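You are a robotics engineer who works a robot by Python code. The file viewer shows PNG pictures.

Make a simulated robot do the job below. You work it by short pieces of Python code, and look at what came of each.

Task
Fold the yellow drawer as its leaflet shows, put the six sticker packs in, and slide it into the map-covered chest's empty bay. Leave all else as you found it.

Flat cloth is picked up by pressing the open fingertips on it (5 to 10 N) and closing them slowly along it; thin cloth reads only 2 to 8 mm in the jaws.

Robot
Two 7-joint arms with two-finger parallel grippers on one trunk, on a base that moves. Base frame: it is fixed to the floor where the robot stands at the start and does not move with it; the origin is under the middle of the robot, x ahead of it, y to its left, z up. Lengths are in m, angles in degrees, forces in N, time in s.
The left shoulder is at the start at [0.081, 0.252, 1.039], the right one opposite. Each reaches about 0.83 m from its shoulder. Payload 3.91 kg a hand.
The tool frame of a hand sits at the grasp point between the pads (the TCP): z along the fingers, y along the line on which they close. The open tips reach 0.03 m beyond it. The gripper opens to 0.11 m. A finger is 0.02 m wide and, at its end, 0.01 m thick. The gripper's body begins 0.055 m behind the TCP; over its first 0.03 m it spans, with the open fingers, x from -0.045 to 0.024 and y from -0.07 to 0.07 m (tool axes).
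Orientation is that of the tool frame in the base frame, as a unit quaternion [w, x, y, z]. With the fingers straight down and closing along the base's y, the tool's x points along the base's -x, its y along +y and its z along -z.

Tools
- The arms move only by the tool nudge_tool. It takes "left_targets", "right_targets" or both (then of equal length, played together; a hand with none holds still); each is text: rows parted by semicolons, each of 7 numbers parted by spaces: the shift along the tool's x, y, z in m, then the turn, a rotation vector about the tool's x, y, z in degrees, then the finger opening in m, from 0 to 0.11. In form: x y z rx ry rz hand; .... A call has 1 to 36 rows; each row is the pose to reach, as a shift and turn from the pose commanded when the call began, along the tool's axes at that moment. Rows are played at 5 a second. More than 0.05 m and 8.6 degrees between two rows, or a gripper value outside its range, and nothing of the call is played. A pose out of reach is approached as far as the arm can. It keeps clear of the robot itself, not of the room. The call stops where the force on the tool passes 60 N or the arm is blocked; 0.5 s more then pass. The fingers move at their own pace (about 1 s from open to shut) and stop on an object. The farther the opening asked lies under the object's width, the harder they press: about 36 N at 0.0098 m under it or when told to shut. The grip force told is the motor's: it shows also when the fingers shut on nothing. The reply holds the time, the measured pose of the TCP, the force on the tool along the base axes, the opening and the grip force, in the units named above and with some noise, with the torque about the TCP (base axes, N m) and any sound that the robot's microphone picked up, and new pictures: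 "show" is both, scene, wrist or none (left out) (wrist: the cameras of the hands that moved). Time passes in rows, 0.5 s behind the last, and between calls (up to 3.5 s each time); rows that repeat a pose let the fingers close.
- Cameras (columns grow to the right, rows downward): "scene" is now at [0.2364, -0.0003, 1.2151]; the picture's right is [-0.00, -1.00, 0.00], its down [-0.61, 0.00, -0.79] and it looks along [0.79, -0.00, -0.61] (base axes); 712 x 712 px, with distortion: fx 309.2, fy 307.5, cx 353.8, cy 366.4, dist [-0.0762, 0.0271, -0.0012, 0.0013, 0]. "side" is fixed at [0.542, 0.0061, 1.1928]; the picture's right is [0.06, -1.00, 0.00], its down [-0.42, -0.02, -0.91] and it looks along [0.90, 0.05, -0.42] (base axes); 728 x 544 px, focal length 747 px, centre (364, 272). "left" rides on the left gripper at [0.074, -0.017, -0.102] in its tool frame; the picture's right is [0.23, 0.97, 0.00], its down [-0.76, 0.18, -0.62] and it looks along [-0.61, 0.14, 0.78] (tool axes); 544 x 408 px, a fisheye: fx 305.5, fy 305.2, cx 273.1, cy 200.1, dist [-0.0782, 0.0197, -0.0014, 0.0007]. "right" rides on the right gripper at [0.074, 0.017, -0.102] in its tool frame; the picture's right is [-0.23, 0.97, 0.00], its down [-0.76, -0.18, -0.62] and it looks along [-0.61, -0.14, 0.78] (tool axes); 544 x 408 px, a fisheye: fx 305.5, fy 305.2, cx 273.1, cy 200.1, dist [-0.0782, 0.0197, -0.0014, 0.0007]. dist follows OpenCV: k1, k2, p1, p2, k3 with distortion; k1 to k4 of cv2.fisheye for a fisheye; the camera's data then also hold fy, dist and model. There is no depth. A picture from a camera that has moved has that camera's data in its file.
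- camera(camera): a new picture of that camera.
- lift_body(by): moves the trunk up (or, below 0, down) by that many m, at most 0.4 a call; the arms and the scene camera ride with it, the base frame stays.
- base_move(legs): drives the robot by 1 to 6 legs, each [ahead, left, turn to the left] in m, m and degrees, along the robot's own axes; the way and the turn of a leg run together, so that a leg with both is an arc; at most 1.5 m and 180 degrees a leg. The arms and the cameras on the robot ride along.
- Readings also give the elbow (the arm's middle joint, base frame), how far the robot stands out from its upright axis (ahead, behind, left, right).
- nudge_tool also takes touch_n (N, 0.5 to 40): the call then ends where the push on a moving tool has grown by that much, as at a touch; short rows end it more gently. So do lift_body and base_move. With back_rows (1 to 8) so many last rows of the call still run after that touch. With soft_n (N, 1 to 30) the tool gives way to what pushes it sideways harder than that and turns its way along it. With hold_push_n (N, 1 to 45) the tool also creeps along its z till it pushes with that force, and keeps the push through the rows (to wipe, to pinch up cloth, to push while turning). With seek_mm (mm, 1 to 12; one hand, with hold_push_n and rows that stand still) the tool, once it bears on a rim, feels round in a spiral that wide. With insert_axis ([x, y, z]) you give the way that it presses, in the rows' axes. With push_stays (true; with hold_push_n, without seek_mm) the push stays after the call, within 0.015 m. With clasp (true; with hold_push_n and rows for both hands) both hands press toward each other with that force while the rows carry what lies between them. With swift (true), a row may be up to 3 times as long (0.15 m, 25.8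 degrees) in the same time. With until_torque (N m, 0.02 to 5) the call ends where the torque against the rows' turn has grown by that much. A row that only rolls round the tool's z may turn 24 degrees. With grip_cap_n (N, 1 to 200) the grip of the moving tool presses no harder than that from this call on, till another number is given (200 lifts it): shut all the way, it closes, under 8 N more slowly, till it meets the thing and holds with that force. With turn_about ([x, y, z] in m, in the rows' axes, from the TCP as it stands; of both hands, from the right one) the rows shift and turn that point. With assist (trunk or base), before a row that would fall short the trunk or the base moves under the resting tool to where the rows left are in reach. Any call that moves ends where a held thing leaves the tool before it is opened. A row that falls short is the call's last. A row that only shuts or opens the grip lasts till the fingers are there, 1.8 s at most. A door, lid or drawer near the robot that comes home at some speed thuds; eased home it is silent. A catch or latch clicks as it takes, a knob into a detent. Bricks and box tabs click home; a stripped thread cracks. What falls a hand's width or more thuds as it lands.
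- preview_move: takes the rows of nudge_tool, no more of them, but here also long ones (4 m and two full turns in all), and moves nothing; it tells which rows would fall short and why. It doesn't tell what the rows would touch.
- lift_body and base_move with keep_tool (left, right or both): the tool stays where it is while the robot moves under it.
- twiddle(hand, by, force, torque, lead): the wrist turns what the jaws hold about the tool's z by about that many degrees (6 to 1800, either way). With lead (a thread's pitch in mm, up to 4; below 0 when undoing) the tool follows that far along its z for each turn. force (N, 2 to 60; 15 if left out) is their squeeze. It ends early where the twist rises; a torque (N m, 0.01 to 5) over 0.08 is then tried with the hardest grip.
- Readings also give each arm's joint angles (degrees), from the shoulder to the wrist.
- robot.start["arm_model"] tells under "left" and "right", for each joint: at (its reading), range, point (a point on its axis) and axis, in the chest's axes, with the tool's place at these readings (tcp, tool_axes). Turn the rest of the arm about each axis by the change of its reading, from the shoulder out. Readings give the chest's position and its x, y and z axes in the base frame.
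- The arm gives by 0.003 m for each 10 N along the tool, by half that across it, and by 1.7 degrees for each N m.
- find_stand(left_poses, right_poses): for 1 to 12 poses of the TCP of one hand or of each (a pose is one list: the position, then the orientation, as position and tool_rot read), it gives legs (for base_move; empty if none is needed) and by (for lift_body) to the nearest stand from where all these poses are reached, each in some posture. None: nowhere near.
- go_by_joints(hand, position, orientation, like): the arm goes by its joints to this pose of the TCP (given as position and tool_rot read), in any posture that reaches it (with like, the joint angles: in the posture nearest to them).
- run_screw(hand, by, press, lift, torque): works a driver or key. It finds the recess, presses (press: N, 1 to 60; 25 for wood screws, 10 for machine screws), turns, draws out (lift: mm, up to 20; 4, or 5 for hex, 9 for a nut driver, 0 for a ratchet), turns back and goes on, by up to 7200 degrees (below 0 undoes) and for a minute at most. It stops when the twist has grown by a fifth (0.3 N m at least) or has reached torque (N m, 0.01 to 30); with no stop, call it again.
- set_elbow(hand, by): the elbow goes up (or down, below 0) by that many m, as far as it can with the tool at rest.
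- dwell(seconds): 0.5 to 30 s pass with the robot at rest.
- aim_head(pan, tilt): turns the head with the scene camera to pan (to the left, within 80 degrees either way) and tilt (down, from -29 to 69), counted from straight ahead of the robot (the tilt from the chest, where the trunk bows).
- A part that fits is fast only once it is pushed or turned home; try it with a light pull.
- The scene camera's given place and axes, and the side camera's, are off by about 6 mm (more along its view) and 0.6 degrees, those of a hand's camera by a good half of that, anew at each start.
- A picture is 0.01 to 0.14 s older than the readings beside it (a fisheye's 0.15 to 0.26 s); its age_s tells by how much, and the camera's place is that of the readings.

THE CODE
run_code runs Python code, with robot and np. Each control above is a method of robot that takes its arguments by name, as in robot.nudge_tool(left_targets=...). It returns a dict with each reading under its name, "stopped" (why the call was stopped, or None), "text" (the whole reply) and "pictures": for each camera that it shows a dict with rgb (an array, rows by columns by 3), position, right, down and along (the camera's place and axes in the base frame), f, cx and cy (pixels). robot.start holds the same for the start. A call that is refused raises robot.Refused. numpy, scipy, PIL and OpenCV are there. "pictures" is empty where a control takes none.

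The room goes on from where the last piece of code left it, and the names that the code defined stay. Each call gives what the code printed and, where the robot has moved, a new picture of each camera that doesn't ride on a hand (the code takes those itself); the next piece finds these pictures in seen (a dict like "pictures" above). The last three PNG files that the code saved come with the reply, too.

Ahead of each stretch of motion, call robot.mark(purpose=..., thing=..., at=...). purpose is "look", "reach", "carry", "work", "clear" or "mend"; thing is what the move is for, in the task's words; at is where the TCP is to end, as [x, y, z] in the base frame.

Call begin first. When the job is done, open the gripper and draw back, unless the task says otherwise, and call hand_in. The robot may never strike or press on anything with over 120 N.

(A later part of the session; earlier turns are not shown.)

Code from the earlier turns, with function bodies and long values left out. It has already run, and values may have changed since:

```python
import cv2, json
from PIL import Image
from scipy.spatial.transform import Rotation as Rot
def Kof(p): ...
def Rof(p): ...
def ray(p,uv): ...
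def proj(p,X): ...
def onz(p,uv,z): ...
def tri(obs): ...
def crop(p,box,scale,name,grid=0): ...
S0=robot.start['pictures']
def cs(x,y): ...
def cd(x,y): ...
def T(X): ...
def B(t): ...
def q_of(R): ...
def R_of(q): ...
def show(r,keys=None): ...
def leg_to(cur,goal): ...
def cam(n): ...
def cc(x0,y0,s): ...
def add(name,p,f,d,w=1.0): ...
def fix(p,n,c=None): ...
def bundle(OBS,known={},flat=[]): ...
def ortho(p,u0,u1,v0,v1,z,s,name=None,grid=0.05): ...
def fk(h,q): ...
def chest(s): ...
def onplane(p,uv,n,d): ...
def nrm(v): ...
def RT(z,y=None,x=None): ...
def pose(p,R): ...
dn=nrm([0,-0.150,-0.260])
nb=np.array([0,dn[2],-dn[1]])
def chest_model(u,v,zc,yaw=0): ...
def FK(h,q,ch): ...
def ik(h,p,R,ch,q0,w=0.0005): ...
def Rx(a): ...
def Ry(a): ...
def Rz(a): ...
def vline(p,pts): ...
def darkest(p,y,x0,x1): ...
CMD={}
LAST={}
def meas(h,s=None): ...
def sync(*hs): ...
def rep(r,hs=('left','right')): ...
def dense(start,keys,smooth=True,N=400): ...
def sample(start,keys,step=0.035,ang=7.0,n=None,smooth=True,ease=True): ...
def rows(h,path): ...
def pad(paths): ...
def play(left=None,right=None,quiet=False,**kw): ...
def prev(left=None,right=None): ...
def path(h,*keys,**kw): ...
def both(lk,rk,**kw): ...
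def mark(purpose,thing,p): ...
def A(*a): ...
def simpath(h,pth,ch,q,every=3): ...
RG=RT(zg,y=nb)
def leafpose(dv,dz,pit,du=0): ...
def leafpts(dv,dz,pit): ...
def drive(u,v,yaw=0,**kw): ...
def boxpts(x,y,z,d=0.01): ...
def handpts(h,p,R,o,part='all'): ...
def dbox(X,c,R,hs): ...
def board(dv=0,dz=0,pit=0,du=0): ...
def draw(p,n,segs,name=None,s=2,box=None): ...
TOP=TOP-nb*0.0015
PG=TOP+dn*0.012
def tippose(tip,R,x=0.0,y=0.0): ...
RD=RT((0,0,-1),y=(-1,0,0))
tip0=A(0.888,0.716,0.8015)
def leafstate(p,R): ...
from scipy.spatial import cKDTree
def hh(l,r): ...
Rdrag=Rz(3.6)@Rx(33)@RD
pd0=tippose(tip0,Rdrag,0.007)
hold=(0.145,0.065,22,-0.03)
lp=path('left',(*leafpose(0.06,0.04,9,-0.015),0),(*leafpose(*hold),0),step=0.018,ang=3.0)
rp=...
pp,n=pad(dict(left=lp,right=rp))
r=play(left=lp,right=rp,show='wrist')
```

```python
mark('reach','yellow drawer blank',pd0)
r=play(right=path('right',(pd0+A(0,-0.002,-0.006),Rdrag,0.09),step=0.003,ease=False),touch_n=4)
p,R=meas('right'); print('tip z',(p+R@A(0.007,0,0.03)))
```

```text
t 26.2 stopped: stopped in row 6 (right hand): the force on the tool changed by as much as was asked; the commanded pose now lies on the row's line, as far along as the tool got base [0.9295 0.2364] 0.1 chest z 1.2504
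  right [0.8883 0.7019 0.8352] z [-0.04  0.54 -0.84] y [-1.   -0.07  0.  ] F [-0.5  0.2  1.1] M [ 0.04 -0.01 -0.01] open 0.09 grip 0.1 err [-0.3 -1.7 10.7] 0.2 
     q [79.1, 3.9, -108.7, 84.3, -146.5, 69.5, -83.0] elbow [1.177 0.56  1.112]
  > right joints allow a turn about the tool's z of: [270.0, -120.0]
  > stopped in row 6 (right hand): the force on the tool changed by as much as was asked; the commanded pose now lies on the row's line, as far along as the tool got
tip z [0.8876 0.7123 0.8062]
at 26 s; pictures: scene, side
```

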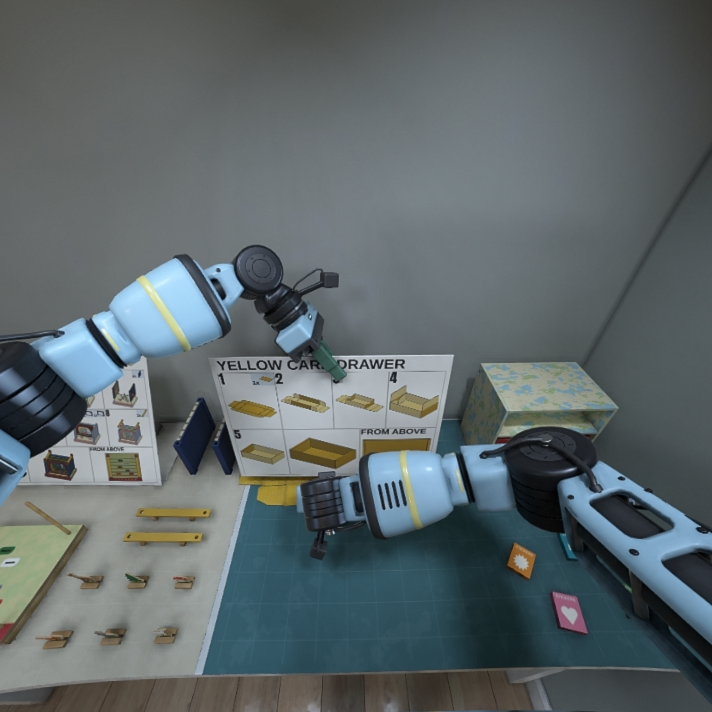

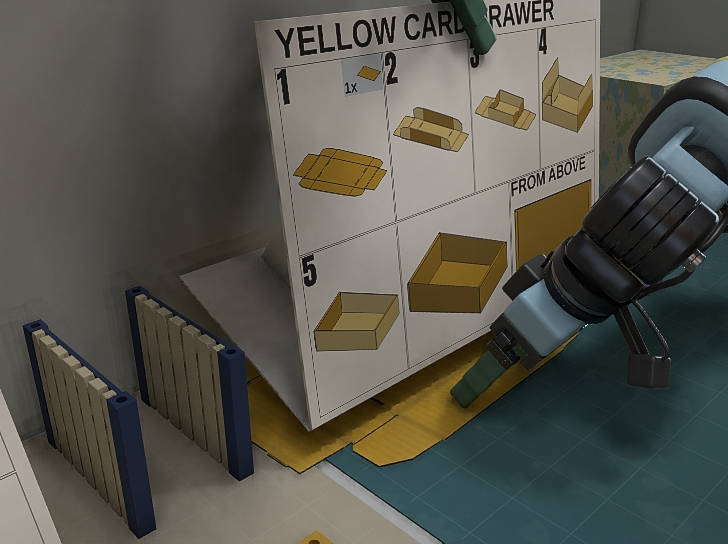

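```python
p0,R0,_=CMD['right']; R1=Rz(-3.6)@R0; p1=p0+A(0.04,-0.135,0)
mark('carry','yellow drawer blank',p1)
rp=[[p0,R0,0.09]]*3+path('right',(p1,R1,0.09),step=0.014)
r=play(right=rp,hold_push_n=8,insert_axis=[float(x) for x in R0.T@A(0,0,-1)],show='wrist')
Image.fromarray(cv2.resize(r['pictures']['right']['rgb'],None,fx=1.6,fy=1.6,interpolation=cv2.INTER_CUBIC)).save('b.png')
```

```text
t 29.6 stopped: None base [0.9296 0.2364] 0.1 chest z 1.2504
  right [0.926  0.5707 0.8323] z [ 0.    0.56 -0.83] y [-1. -0. -0.] F [-2.7  7.4  9.2] M [ 0.31 -0.11  0.11] open 0.09 grip 0.1 err [-2.3  3.9 -2.9] 1.0 
     q [74.5, 9.0, -114.5, 109.7, -157.1, 88.8, -64.2] elbow [1.208 0.542 1.087]
  > right joints allow a turn about the tool's z of: [240.0, -130.0]
at 30 s; pictures: scene, side, b.png
```

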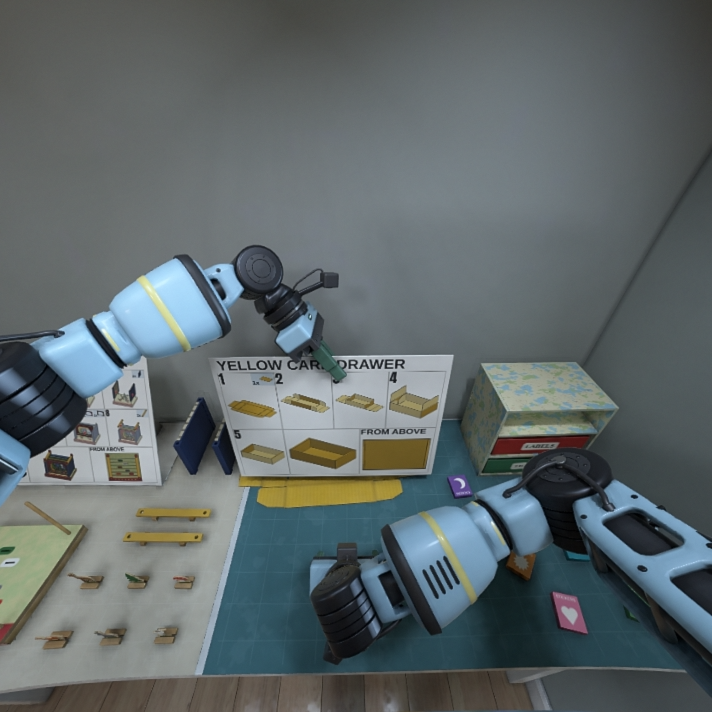

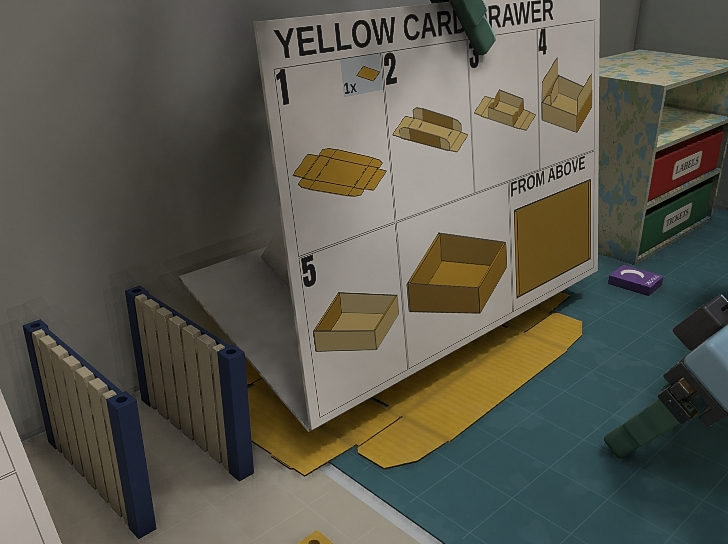

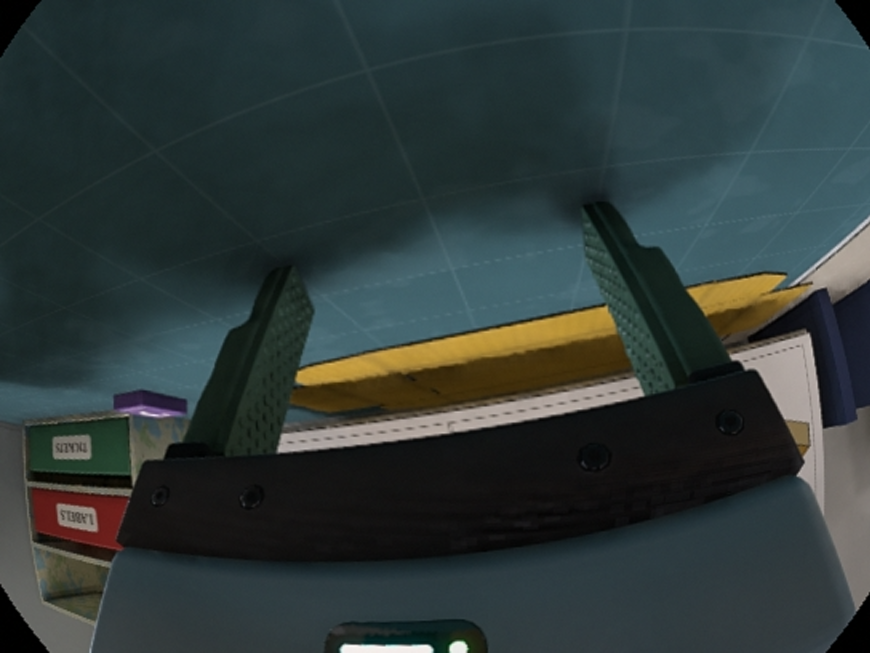

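```python
S4=dict(seen)
a=ortho(fix(S0['side'],'side'),0.64,1.12,0.66,0.86,0.802,3000); b=ortho(fix(S4['side'],'side'),0.64,1.12,0.66,0.86,0.802,3000)
Image.fromarray(np.vstack([a,b])).save('a.png')
crop(S4['side'],(570,380,700,480),8,'b.png',10)
crop(r['pictures']['right'],(120,100,480,300),4,'c.png',20)
```

```text
at 30 s; pictures: a.png, b.png, c.png
```

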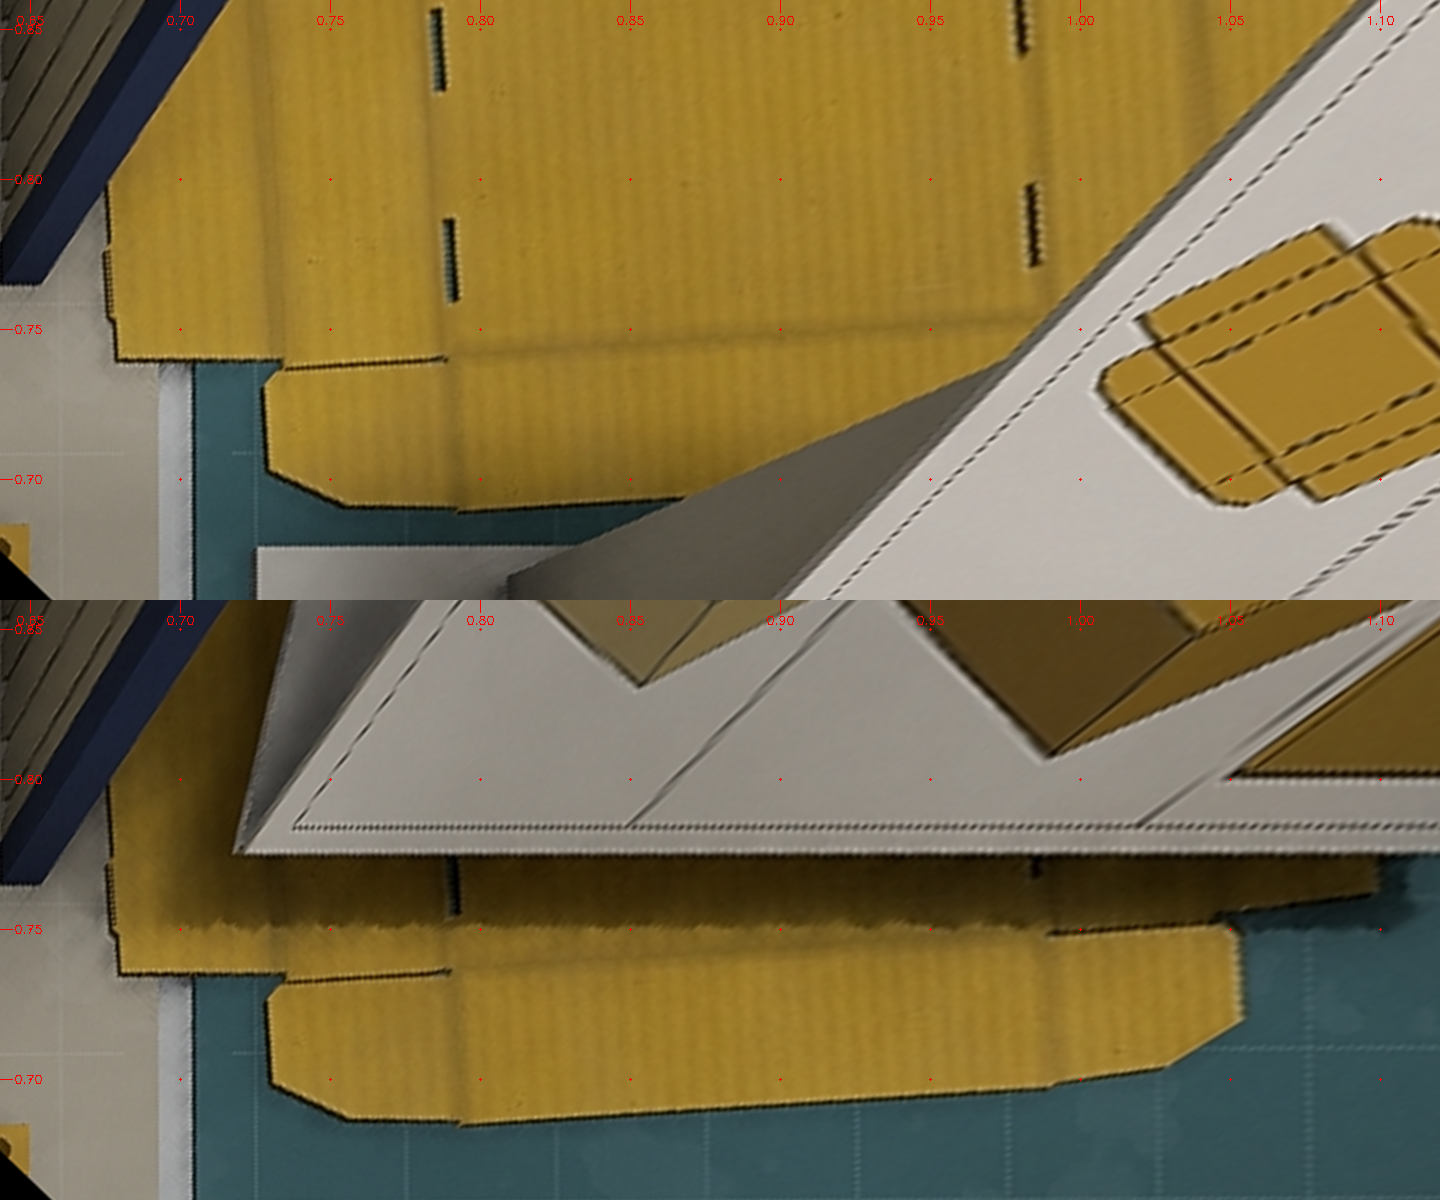

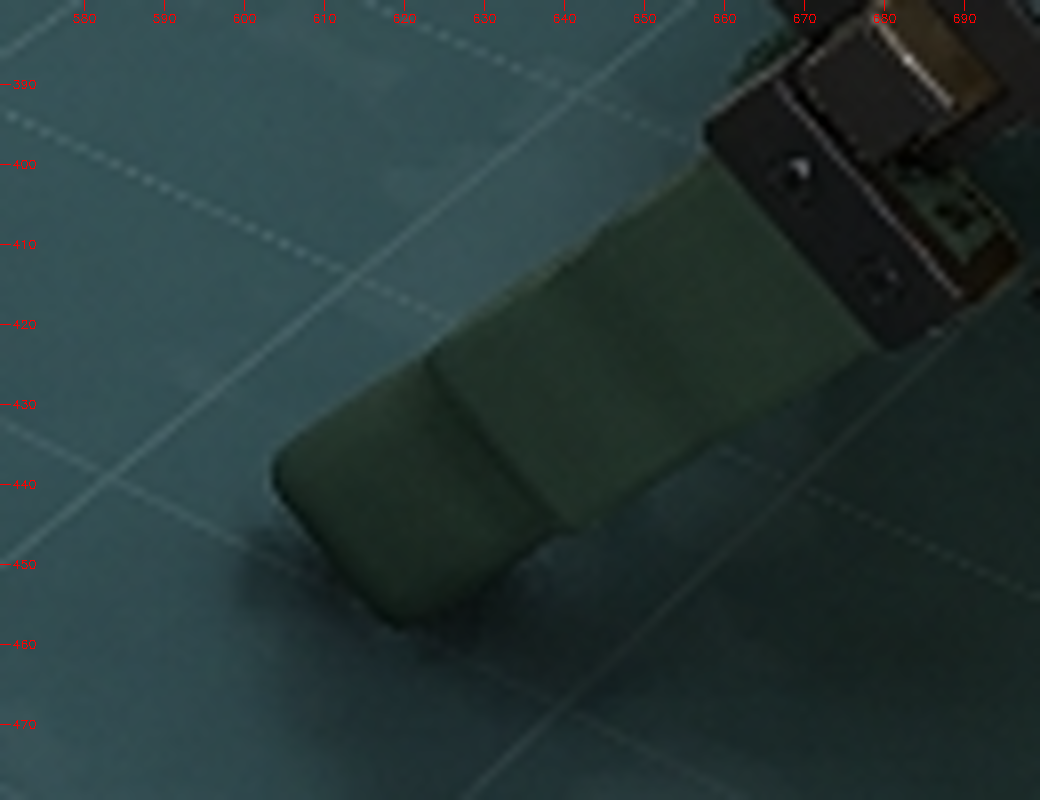

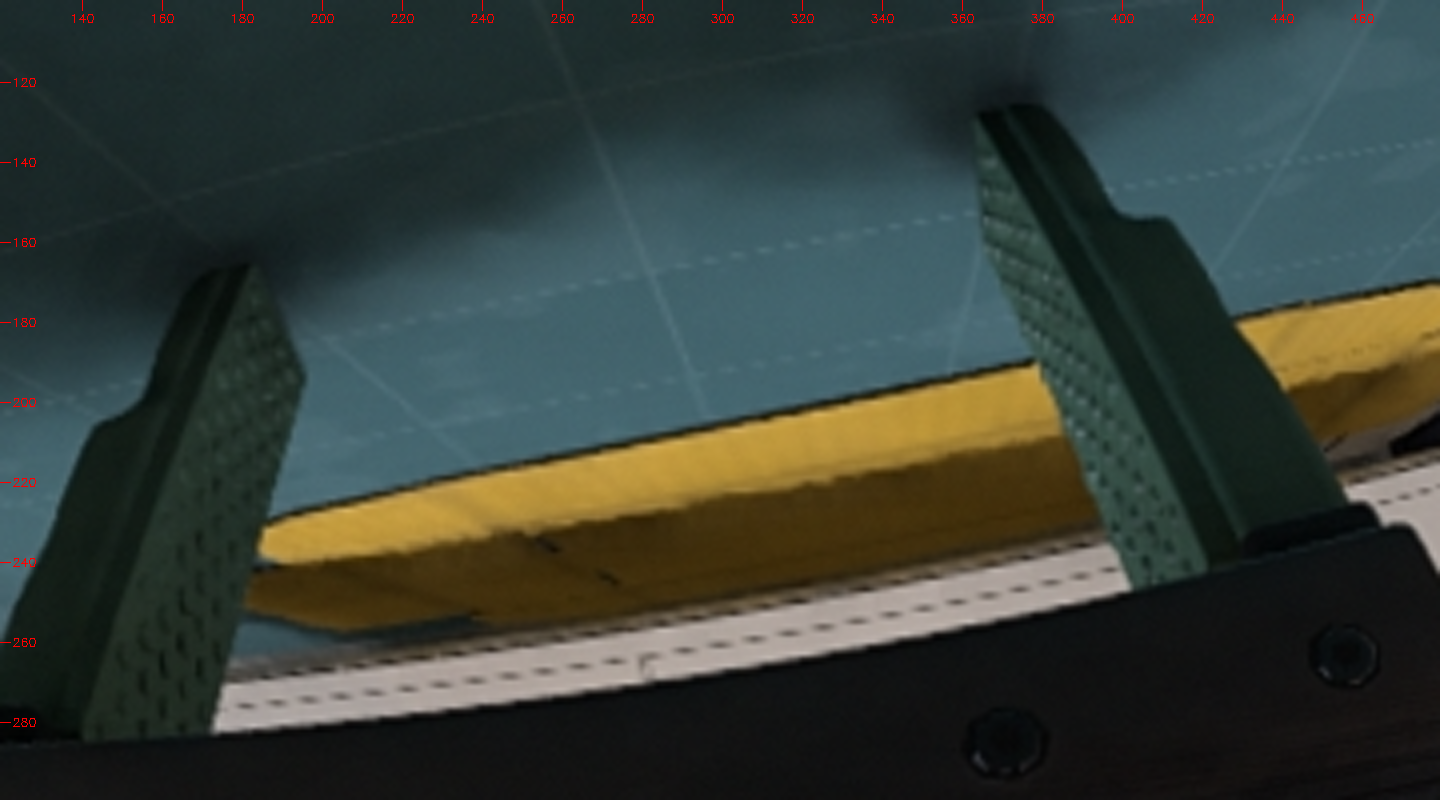

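```python
RR=RT((0,0,-1),x=(1,0,0)); RL=RT((0,0,-1),x=(-1,0,0))
for hold2 in [(0.11,0.39,30,-0.10),(0.11,0.39,30,-0.03),(0.08,0.39,38,-0.10),(0.11,0.34,30,-0.3)]:
    lp=path('left',(*leafpose(*hold2),0),step=0.03)
    print(hold2,leafpts(*hold2[:3])); prev(left=lp); q=simpath('left',lp,chest(LAST['r']),LAST['r']['left_joint angles'],50)
rp=path('right',(CMD['right'][0]+A(0,0,0.03),CMD['right'][1],0.08),(A(0.93,0.66,0.875),Rz(50)@Rx(10)@RD,0.07),(A(0.92,0.715,0.845),RR,0.07),(A(0.92,0.76,0.87),RR,0.07),(A(0.92,0.77,0.86),Rx(-15)@RR,0.0),(A(0.97,0.45,0.86),Rx(-15)@RR,0.0))
prev(right=rp); q=simpath('right',rp,chest(LAST['r']),LAST['r']['right_joint angles'],4)
```

```text
(0.11, 0.39, 30, -0.1) [array([0.935, 0.747, 1.148]), array([0.935, 0.915, 1.245])]
preview 13 rows: every row is in reach
0 [0.902 0.78  1.133] [ 99.  21. -79.  70. 113. -77. 140.] el [0.59 0.58 1.24] wr [0.79 0.8  1.29] 0 0
12 [0.835 0.748 1.443] [ 129.   18.  -70.   49.  121. -104.  140.] el [0.61 0.54 1.41] wr [0.73 0.75 1.6 ] 0 0
(0.11, 0.39, 30, -0.03) [array([0.935, 0.747, 1.148]), array([0.935, 0.915, 1.245])]
preview 12 rows: every row is in reach
0 [0.905 0.78  1.134] [ 99.  21. -79.  70. 113. -77. 140.] el [0.59 0.58 1.24] wr [0.8  0.8  1.29] 0 0
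11 [0.905 0.748 1.443] [ 130.    8.  -71.   43.  121. -100.  142.] el [0.66 0.54 1.42] wr [0.8  0.75 1.6 ] 0 0
(0.08, 0.39, 38, -0.1) [array([0.935, 0.76 , 1.151]), array([0.935, 0.913, 1.271])]
preview 13 rows: every row is in reach
0 [0.902 0.779 1.133] [ 99.  21. -79.  71. 113. -77. 140.] el [0.58 0.58 1.24] wr [0.79 0.8  1.29] 0 0
12 [0.835 0.72  1.443] [128.  25. -68.  67. 119. -96. 145.] el [0.56 0.53 1.4 ] wr [0.73 0.7  1.6 ] 0 0
(0.11, 0.34, 30, -0.3) [array([0.935, 0.747, 1.098]), array([0.935, 0.915, 1.195])]
preview 14 rows: every row is in reach
0 [0.894 0.78  1.13 ] [ 99.  22. -79.  70. 113. -77. 139.] el [0.58 0.57 1.24] wr [0.78 0.8  1.28] 0 0
13 [0.635 0.748 1.393] [ 124.   39.  -70.   54.  121. -113.  125.] el [0.49 0.5  1.36] wr [0.53 0.75 1.55] 0 0
preview 29 rows: right hand would fall short: row 13, 14, 15, 16, 17, 18, 19, 20, 21, 22, 23, 24, 25, 26, 27 (row 13: joint 7 at its end (1 is at the shoulder); short by 0.008 m and 5.0 degrees; another posture of the arm reaches the last pose; with assist the robot looks for a place from which the rows are in reach)
0 [0.926 0.571 0.851] [  76.    9. -113.  112. -155.   91.  -65.] el [1.21 0.55 1.1 ] wr [0.93 0.46 1.01] 0 0
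4 [0.928 0.601 0.872] [  86.   14. -111.  111. -138.   73.  -93.] el [1.24 0.57 1.15] wr [0.95 0.53 1.05] 0 0
8 [0.93  0.657 0.875] [  91.   14. -110.   95. -110.   61. -140.] el [1.24 0.58 1.18] wr [0.96 0.63 1.06] 0 0
12 [0.923 0.688 0.855] [ 101.    2. -127.   82.  -90.   49. -171.] el [1.17 0.59 1.23] wr [0.93 0.67 1.04] 6 4
13 [0.921 0.698 0.848] [ 104.   -2. -134.   83.  -90.   44. -171.] el [1.15 0.59 1.24] wr [0.93 0.66 1.04] 13 8
14 [0.92  0.711 0.845] [ 107.   -7. -141.   83.  -90.   37. -171.] el [1.13 0.58 1.26] wr [0.93 0.65 1.03] 19 13
15 [0.92  0.739 0.857] [ 109.   -8. -143.   82.  -90.   35. -171.] el [1.12 0.58 1.27] wr [0.93 0.67 1.04] 25 16
16 [0.92  0.762 0.87 ] [ 110.   -7. -143.   80.  -90.   35. -171.] el [1.12 0.58 1.27] wr [0.94 0.68 1.05] 31 20
17 [0.92  0.768 0.864] [ 108.   -5. -140.   80.  -90.   37. -171.] el [1.13 0.58 1.26] wr [0.94 0.68 1.05] 40 25
18 [0.92 0.77 0.86] [ 106.   -3. -136.   79.  -90.   40. -171.] el [1.14 0.59 1.25] wr [0.94 0.68 1.04] 48 30
19 [0.925 0.739 0.86 ] [ 105.   -1. -134.   83.  -90.   43. -171.] el [1.16 0.59 1.25] wr [0.94 0.67 1.05] 42 27
20 [0.931 0.705 0.86 ] [ 105.    1. -132.   88.  -90.   46. -171.] el [1.17 0.59 1.25] wr [0.94 0.65 1.05] 37 24
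21 [0.936 0.67  0.86 ] [ 104.    3. -130.   92.  -90.   48. -171.] el [1.18 0.59 1.25] wr [0.94 0.63 1.05] 31 20
22 [0.942 0.636 0.86 ] [ 104.    4. -129.   96.  -90.   50. -171.] el [1.18 0.59 1.24] wr [0.95 0.61 1.05] 25 16
23 [0.947 0.602 0.86 ] [ 103.    6. -128.  100.  -90.   51. -171.] el [1.19 0.59 1.24] wr [0.95 0.6  1.05] 20 13
24 [0.952 0.568 0.86 ] [ 102.    7. -127.  104.  -90.   52. -171.] el [1.2  0.59 1.23] wr [0.95 0.58 1.05] 14 9
25 [0.957 0.534 0.86 ] [ 101.    8. -127.  107.  -90.   53. -171.] el [1.21 0.59 1.23] wr [0.96 0.56 1.05] 9 6
26 [0.963 0.5   0.86 ] [ 100.    9. -127.  111.  -90.   53. -171.] el [1.21 0.59 1.22] wr [0.96 0.54 1.05] 3 2
28 [0.97 0.45 0.86] [  99.    9. -128.  118.  -95.   52. -164.] el [1.21 0.59 1.22] wr [0.97 0.5  1.04] 0 0
at 30 s; pictures: scene, side
```

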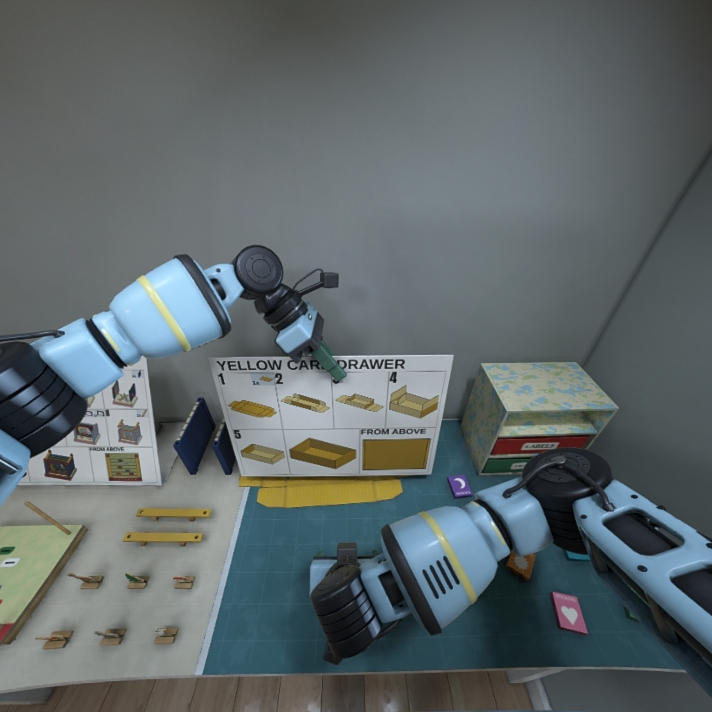

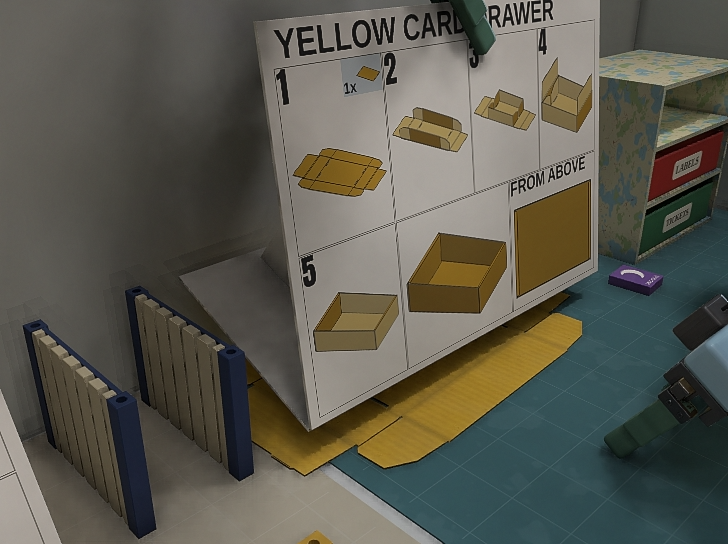

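```python
hold2=(0.09,0.39,36,-0.10)
lp=path('left',(*leafpose(0.125,0.2,28,-0.04),0),(*leafpose(*hold2),0),step=0.026)
rp=path('right',(CMD['right'][0]+A(0,0.002,0.02),CMD['right'][1],0.085),(A(0.93,0.61,0.875),Rz(-55)@Rx(8)@RD,0.075),(A(0.925,0.665,0.868),RL,0.07),(A(0.92,0.711,0.845),RL,0.07),step=0.02,ang=6)
pp,n=pad(dict(left=lp,right=rp)); print(len(lp),len(rp),leafpts(*hold2[:3]))
print([round(dbox(handpts('right',*b),*leafstate(*a[:2])),3) for a,b in zip(pp['left'],pp['right'])])
rp2=sample(rp[-1],[(A(0.92,0.76,0.87),RL,0.07),(A(0.92,0.77,0.86),Rx(-15)@RL,0.0),(A(0.97,0.45,0.86),Rx(-15)@RL,0.0)])
prev(left=lp,right=rp); prev(right=rp+rp2); q=simpath('right',rp+rp2,chest(LAST['r']),LAST['r']['right_joint angles'],4)
```

```text
15 21 [array([0.935, 0.759, 1.15 ]), array([0.935, 0.916, 1.264])]
[0.145, 0.144, 0.144, 0.138, 0.127, 0.119, 0.116, 0.113, 0.111, 0.104, 0.095, 0.085, 0.08, 0.076, 0.074, 0.068, 0.063, 0.057, 0.057, 0.063, 0.068]
preview 21 rows: every row is in reach
preview 36 rows: right hand would fall short: row 24 (row 24: the arm would meet the other arm; short by 0.008 m and 4.0 degrees; another posture of the arm reaches the last pose; with assist the robot looks for a place from which the rows are in reach)
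0 [0.926 0.572 0.843] [  75.    9. -114.  111. -156.   90.  -65.] el [1.21 0.55 1.09] wr [0.93 0.47 1.  ] 0 0
4 [0.927 0.584 0.867] [  74.   10. -102.  108. -144.   95.  -57.] el [1.21 0.55 1.09] wr [0.91 0.5  1.04] 0 0
8 [0.929 0.597 0.874] [  70.   10.  -92.  102. -133.   97.  -48.] el [1.21 0.54 1.08] wr [0.9  0.56 1.06] 0 0
12 [0.93  0.617 0.875] [  67.   10.  -83.   94. -127.   98.  -37.] el [1.21 0.53 1.07] wr [0.91 0.61 1.06] 0 0
16 [0.926 0.653 0.87 ] [  65.    9.  -76.   86. -127.   95.  -24.] el [1.21 0.53 1.06] wr [0.92 0.65 1.06] 0 0
20 [0.92  0.711 0.845] [  67.    3.  -74.   67. -126.   88.  -30.] el [1.17 0.53 1.07] wr [0.92 0.71 1.04] 0 0
24 [0.92  0.769 0.862] [  79.  -19.  -68.   12. -117.   85.  -60.] el [1.05 0.54 1.14] wr [0.92 0.81 1.05] 0 0
28 [0.938 0.66  0.86 ] [  64.    6.  -69.   71. -118.  100.  -31.] el [1.19 0.53 1.05] wr [0.94 0.71 1.04] 0 0
32 [0.958 0.53  0.86 ] [  53.   16.  -71.  103. -120.  104.  -12.] el [1.25 0.48 1.01] wr [0.96 0.58 1.04] 0 0
35 [0.97 0.45 0.86] [  46.   20.  -75.  118. -124.  106.   -2.] el [1.27 0.45 0.99] wr [0.97 0.5  1.04] 0 0
at 30 s; pictures: scene, side
```

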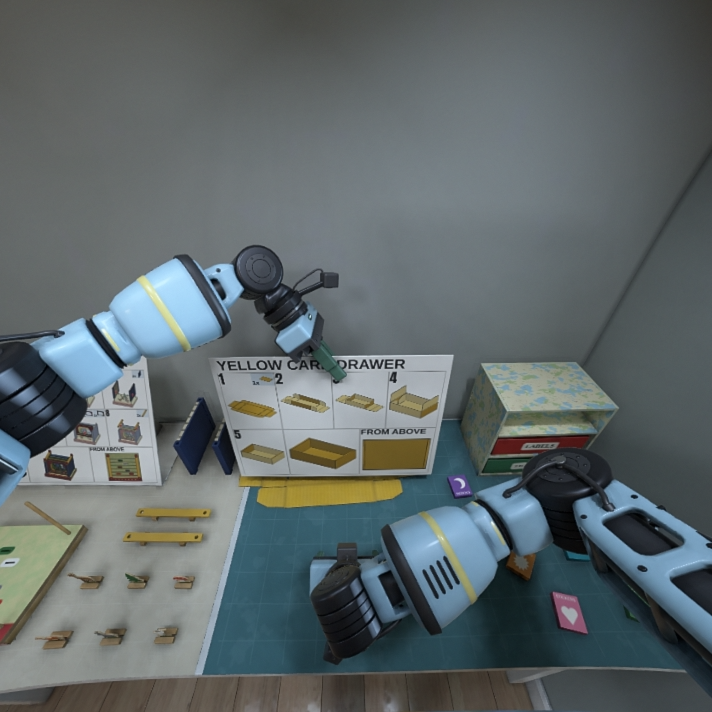

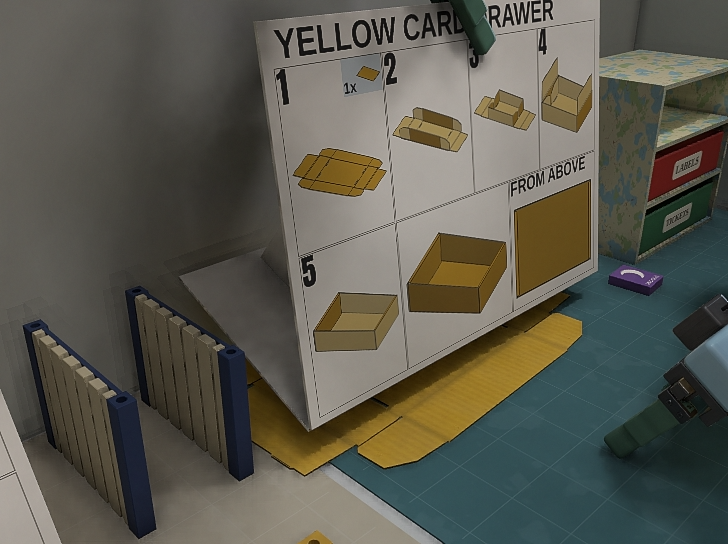

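```python
mark('mend','yellow drawer blank',rp[-1][0])
r=play(left=lp,right=rp,show='wrist'); sync('right')
S5=dict(r['pictures']); S5['side']=cam('side')
crop(S5['right'],(0,0,544,300),2.6,'a.png',20)
ortho(fix(S5['right'],'right'),0.75,1.1,0.62,0.95,0.8035,2500,'b.png')
```

```text
t 34.2 stopped: None base [0.9296 0.2364] 0.1 chest z 1.2508
  left [0.8338 0.7303 1.4425] z [ 0.58  0.08 -0.81] y [-0.   -0.99 -0.1 ] F [ 0.7  0.3 -1.6] M [-0.13 -0.04  0.03] open 0.0029 grip 35.7 err [-1.2  1.  -0.6] 0.3 
     q [126.9, 23.0, -67.1, 61.5, 118.3, -98.8, 143.2] elbow [0.573 0.533 1.398]
  right [0.9211 0.706  0.8395] z [-0.   -0.02 -1.  ] y [-0.    1.   -0.02] F [ 0.3 -0.4 -0.5] M [-0.02  0.01  0.  ] open 0.0704 grip 0.0 err [ 1.1 -5.  -5.5] 1.2 
     q [66.8, 3.3, -75.3, 66.4, -124.8, 87.0, -30.5] elbow [1.171 0.535 1.066]
  > left joints allow a turn about the tool's z of: [320.0, -30.0]
  > right joints allow a turn about the tool's z of: [220.0, -150.0]
at 34 s; pictures: scene, side, a.png, b.png
```

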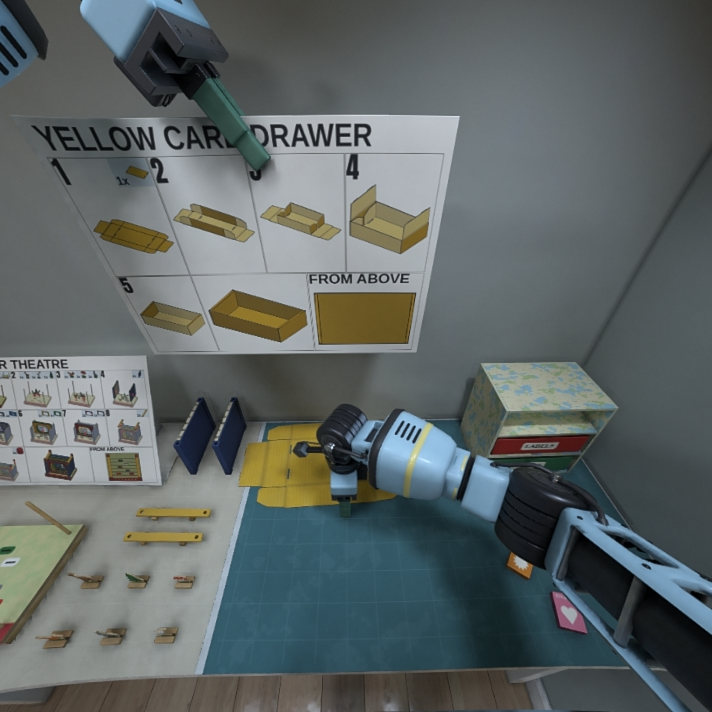

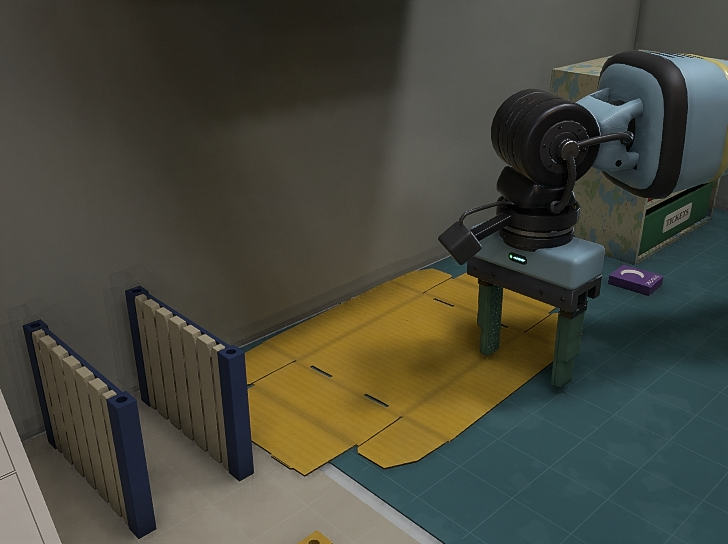

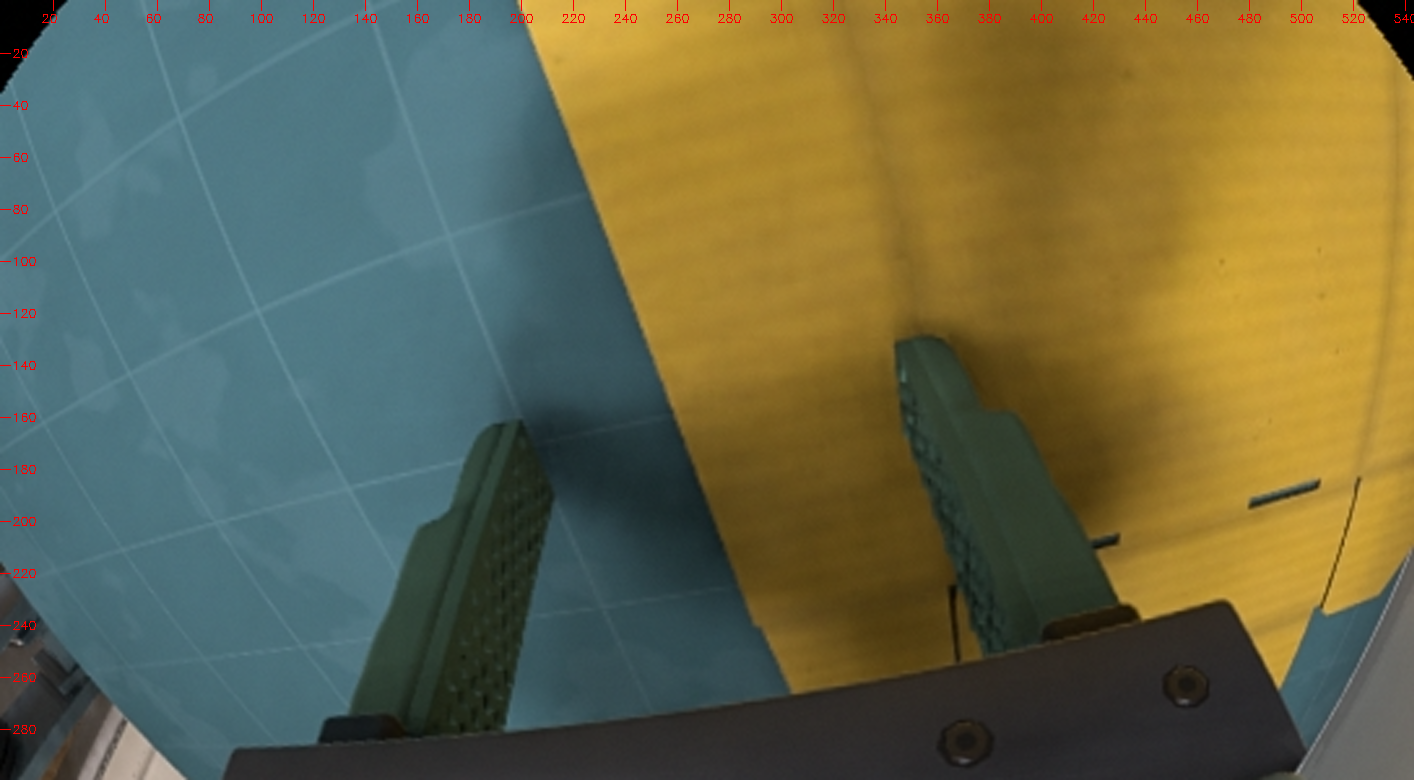

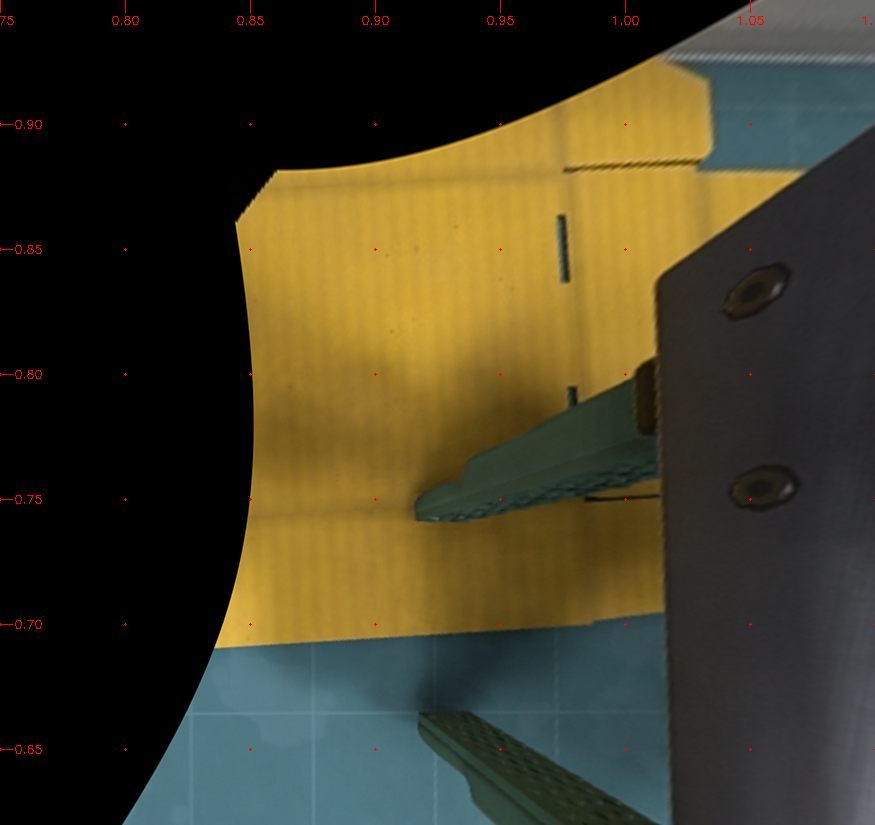

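```python
R0=Rx(0.3)@RL
mark('mend','yellow drawer blank',(0.915,0.722,0.832))
r=play(right=path('right',(A(0.915,0.722,0.838),R0,0.0704),step=0.012,ease=False)+sample([A(0.915,0.722,0.838),R0,0.0704],[(A(0.915,0.722,0.828),R0,0.0704)],step=0.002,ease=False),touch_n=3)
p0=CMD['right'][0]; R0=CMD['right'][1]
before=cam('side')
rp=[[p0,R0,0.0704]]*3+path('right',(p0+A(0.002,-0.014,0),R0,0.0704),step=0.0035,ease=False)
r=play(right=rp,hold_push_n=5,show='wrist')
after=cam('side')
a=ortho(fix(before,'side'),0.7,1.0,0.66,0.80,0.8035,4000); b=ortho(fix(after,'side'),0.7,1.0,0.66,0.80,0.8035,4000)
Image.fromarray(np.vstack([a,b])).save('a.png')
```

```text
t 36.4 stopped: stopped in row 7 (right hand): the force on the tool changed by as much as was asked; the commanded pose now lies on the row's line, as far along as the tool got base [0.9295 0.2364] 0.1 chest z 1.2508
  right [0.9164 0.724  0.8334] z [-0.    0.01 -1.  ] y [0.   1.   0.01] F [ 0.5 -0.8  0.5] M [ 0.03 -0.02 -0.02] open 0.0704 grip 0.1 err [1.4 2.  5.4] 0.3 
     q [67.7, 0.7, -75.6, 60.2, -125.5, 84.1, -32.7] elbow [1.158 0.537 1.07 ]
  > right joints allow a turn about the tool's z of: [220.0, -140.0]
  > stopped in row 7 (right hand): the force on the tool changed by as much as was asked; the commanded pose now lies on the row's line, as far along as the tool got
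t 38.3 stopped: None base [0.9295 0.2364] 0.1 chest z 1.2508
  right [0.9176 0.7112 0.8325] z [-0.    0.02 -1.  ] y [0.01 1.   0.02] F [0.9 2.4 4.3] M [ 0.25 -0.01 -0.01] open 0.0706 grip 0.9 err [-0.8  1.2 -0.9] 0.7 
     q [66.7, 2.7, -76.4, 65.5, -126.5, 84.8, -29.7] elbow [1.17  0.532 1.064]
  > right joints allow a turn about the tool's z of: [220.0, -150.0]
at 38 s; pictures: scene, side, a.png
```

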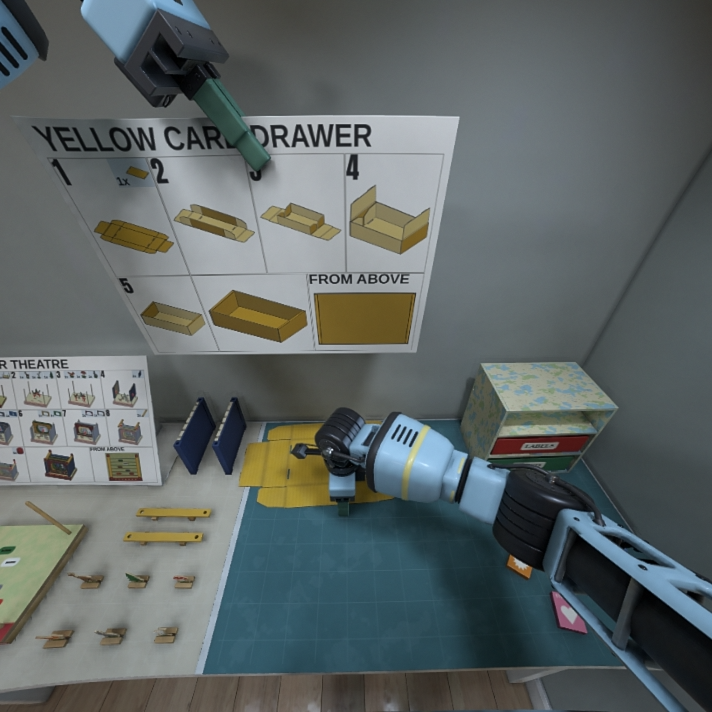

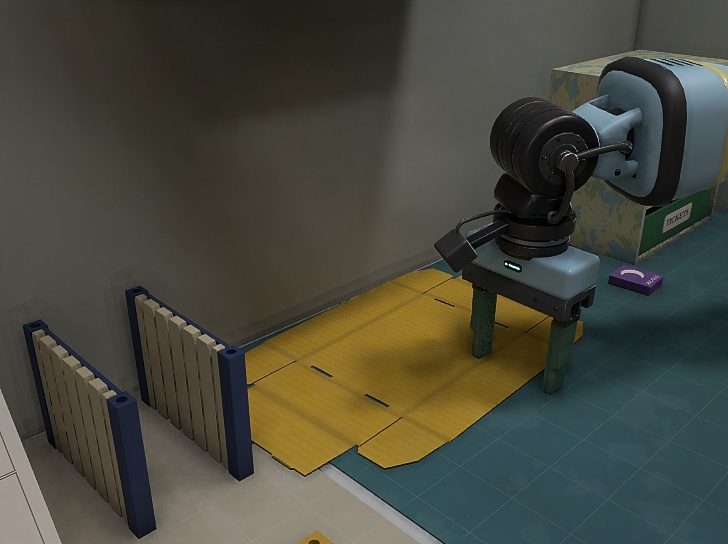

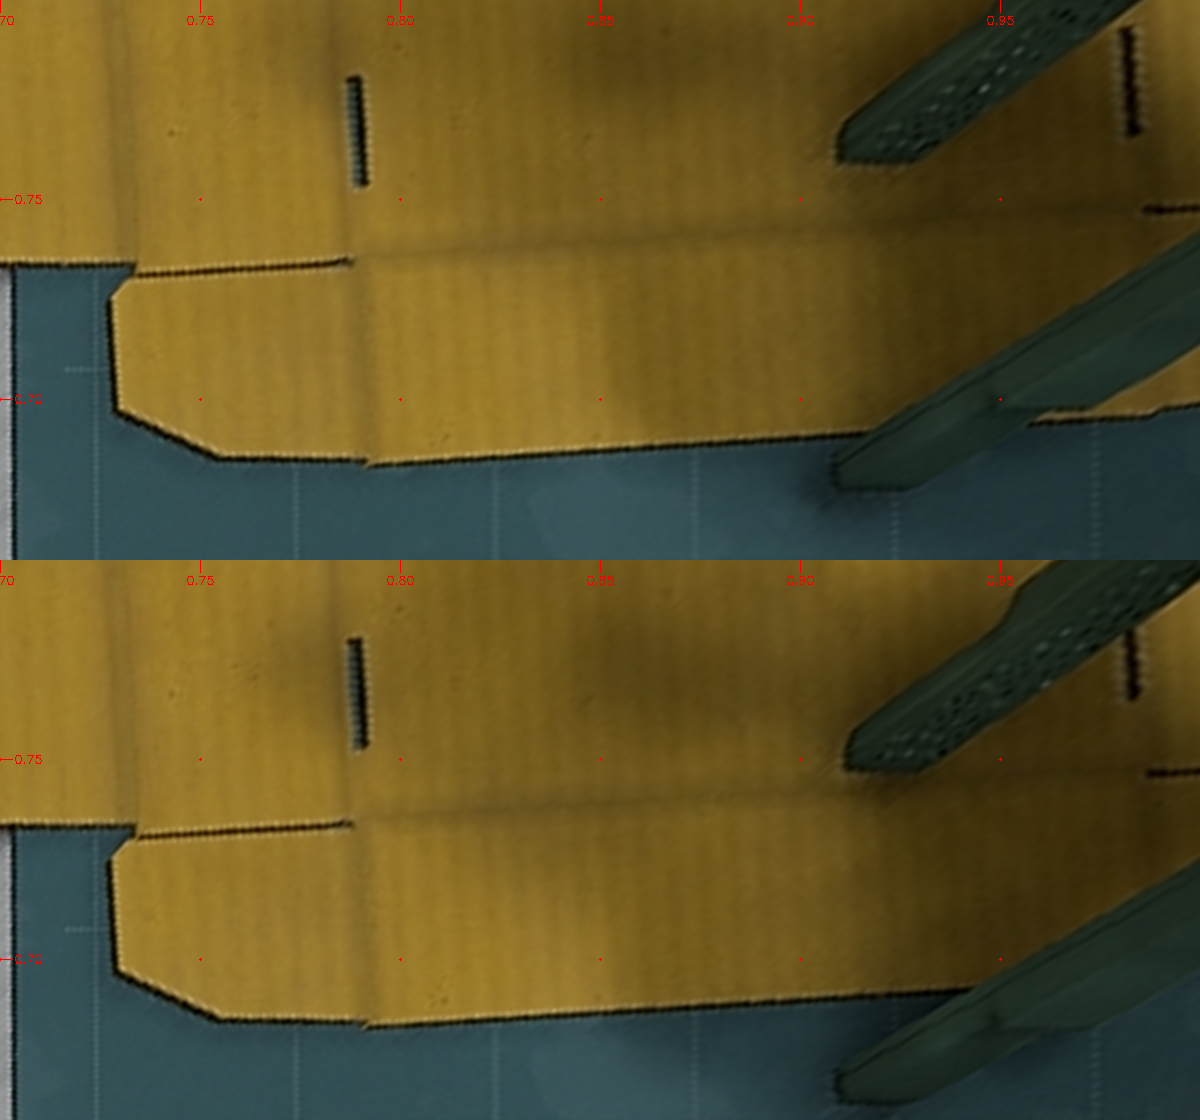

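```python
def resync(h):
    s=LAST['r']; p,R=meas(h); F=T(s[h+'_contact_force']); M=T(s[h+'_ft_torque']); z=R[:,2]
    d=0.00015*F+0.00015*(F@z)*z
    CMD[h]=[p-d,Rot.from_rotvec(-np.radians(1.7)*M).as_matrix()@R,CMD[h][2]]
resync('right'); print(CMD['right'])
O=0.0704; R0=Rx(2.0)@RL
def padpose(v,z,R,o=O,u=0.918): return A(u,v,z)-R@A(0,-o/2,0.03)   # near pad's lower edge
mark('work','yellow drawer: near side wall',padpose(0.71,0.8018,R0))
rp=path('right',(padpose(0.682,0.8017,R0),R0,O),(padpose(0.712,0.8017,R0),R0,O),step=0.003,ease=False,smooth=False)
r=play(right=rp,touch_n=6,show='wrist')
p,R=meas('right'); print('pad edge',p+R@A(0,-O/2,0.03))
crop(r['pictures']['right'],(100,0,544,300),3,'a.png',20)
ortho(fix(cam('side'),'side'),0.65,1.12,0.66,0.98,0.8035,2500,'b.png')
```

```text
[array([0.9174, 0.7108, 0.8312]), array([[-1.    ,  0.0058, -0.0019],
       [ 0.0058,  0.9999,  0.0133],
       [ 0.002 ,  0.0133, -0.9999]]), np.float64(0.0704)]
t 39.5 stopped: stopped in row 3 (right hand): the force on the tool changed by as much as was asked; the commanded pose now lies on the row's line, as far along as the tool got base [0.9295 0.2364] 0.1 chest z 1.2509
  right [0.9189 0.7131 0.8327] z [-0.    0.02 -1.  ] y [0.   1.   0.02] F [ 0.4 -0.4  3. ] M [-0.07  0.03  0.03] open 0.0704 grip 0.1 err [  0.9 -33.   -0.2] 0.7 
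     q [66.9, 2.5, -76.5, 64.8, -126.6, 84.4, -29.9] elbow [1.172 0.534 1.067]
  > right joints allow a turn about the tool's z of: [220.0, -150.0]
  > stopped in row 3 (right hand): the force on the tool changed by as much as was asked; the commanded pose now lies on the row's line, as far along as the tool got
pad edge [0.9188 0.6786 0.8019]
at 39 s; pictures: scene, side, a.png, b.png
```

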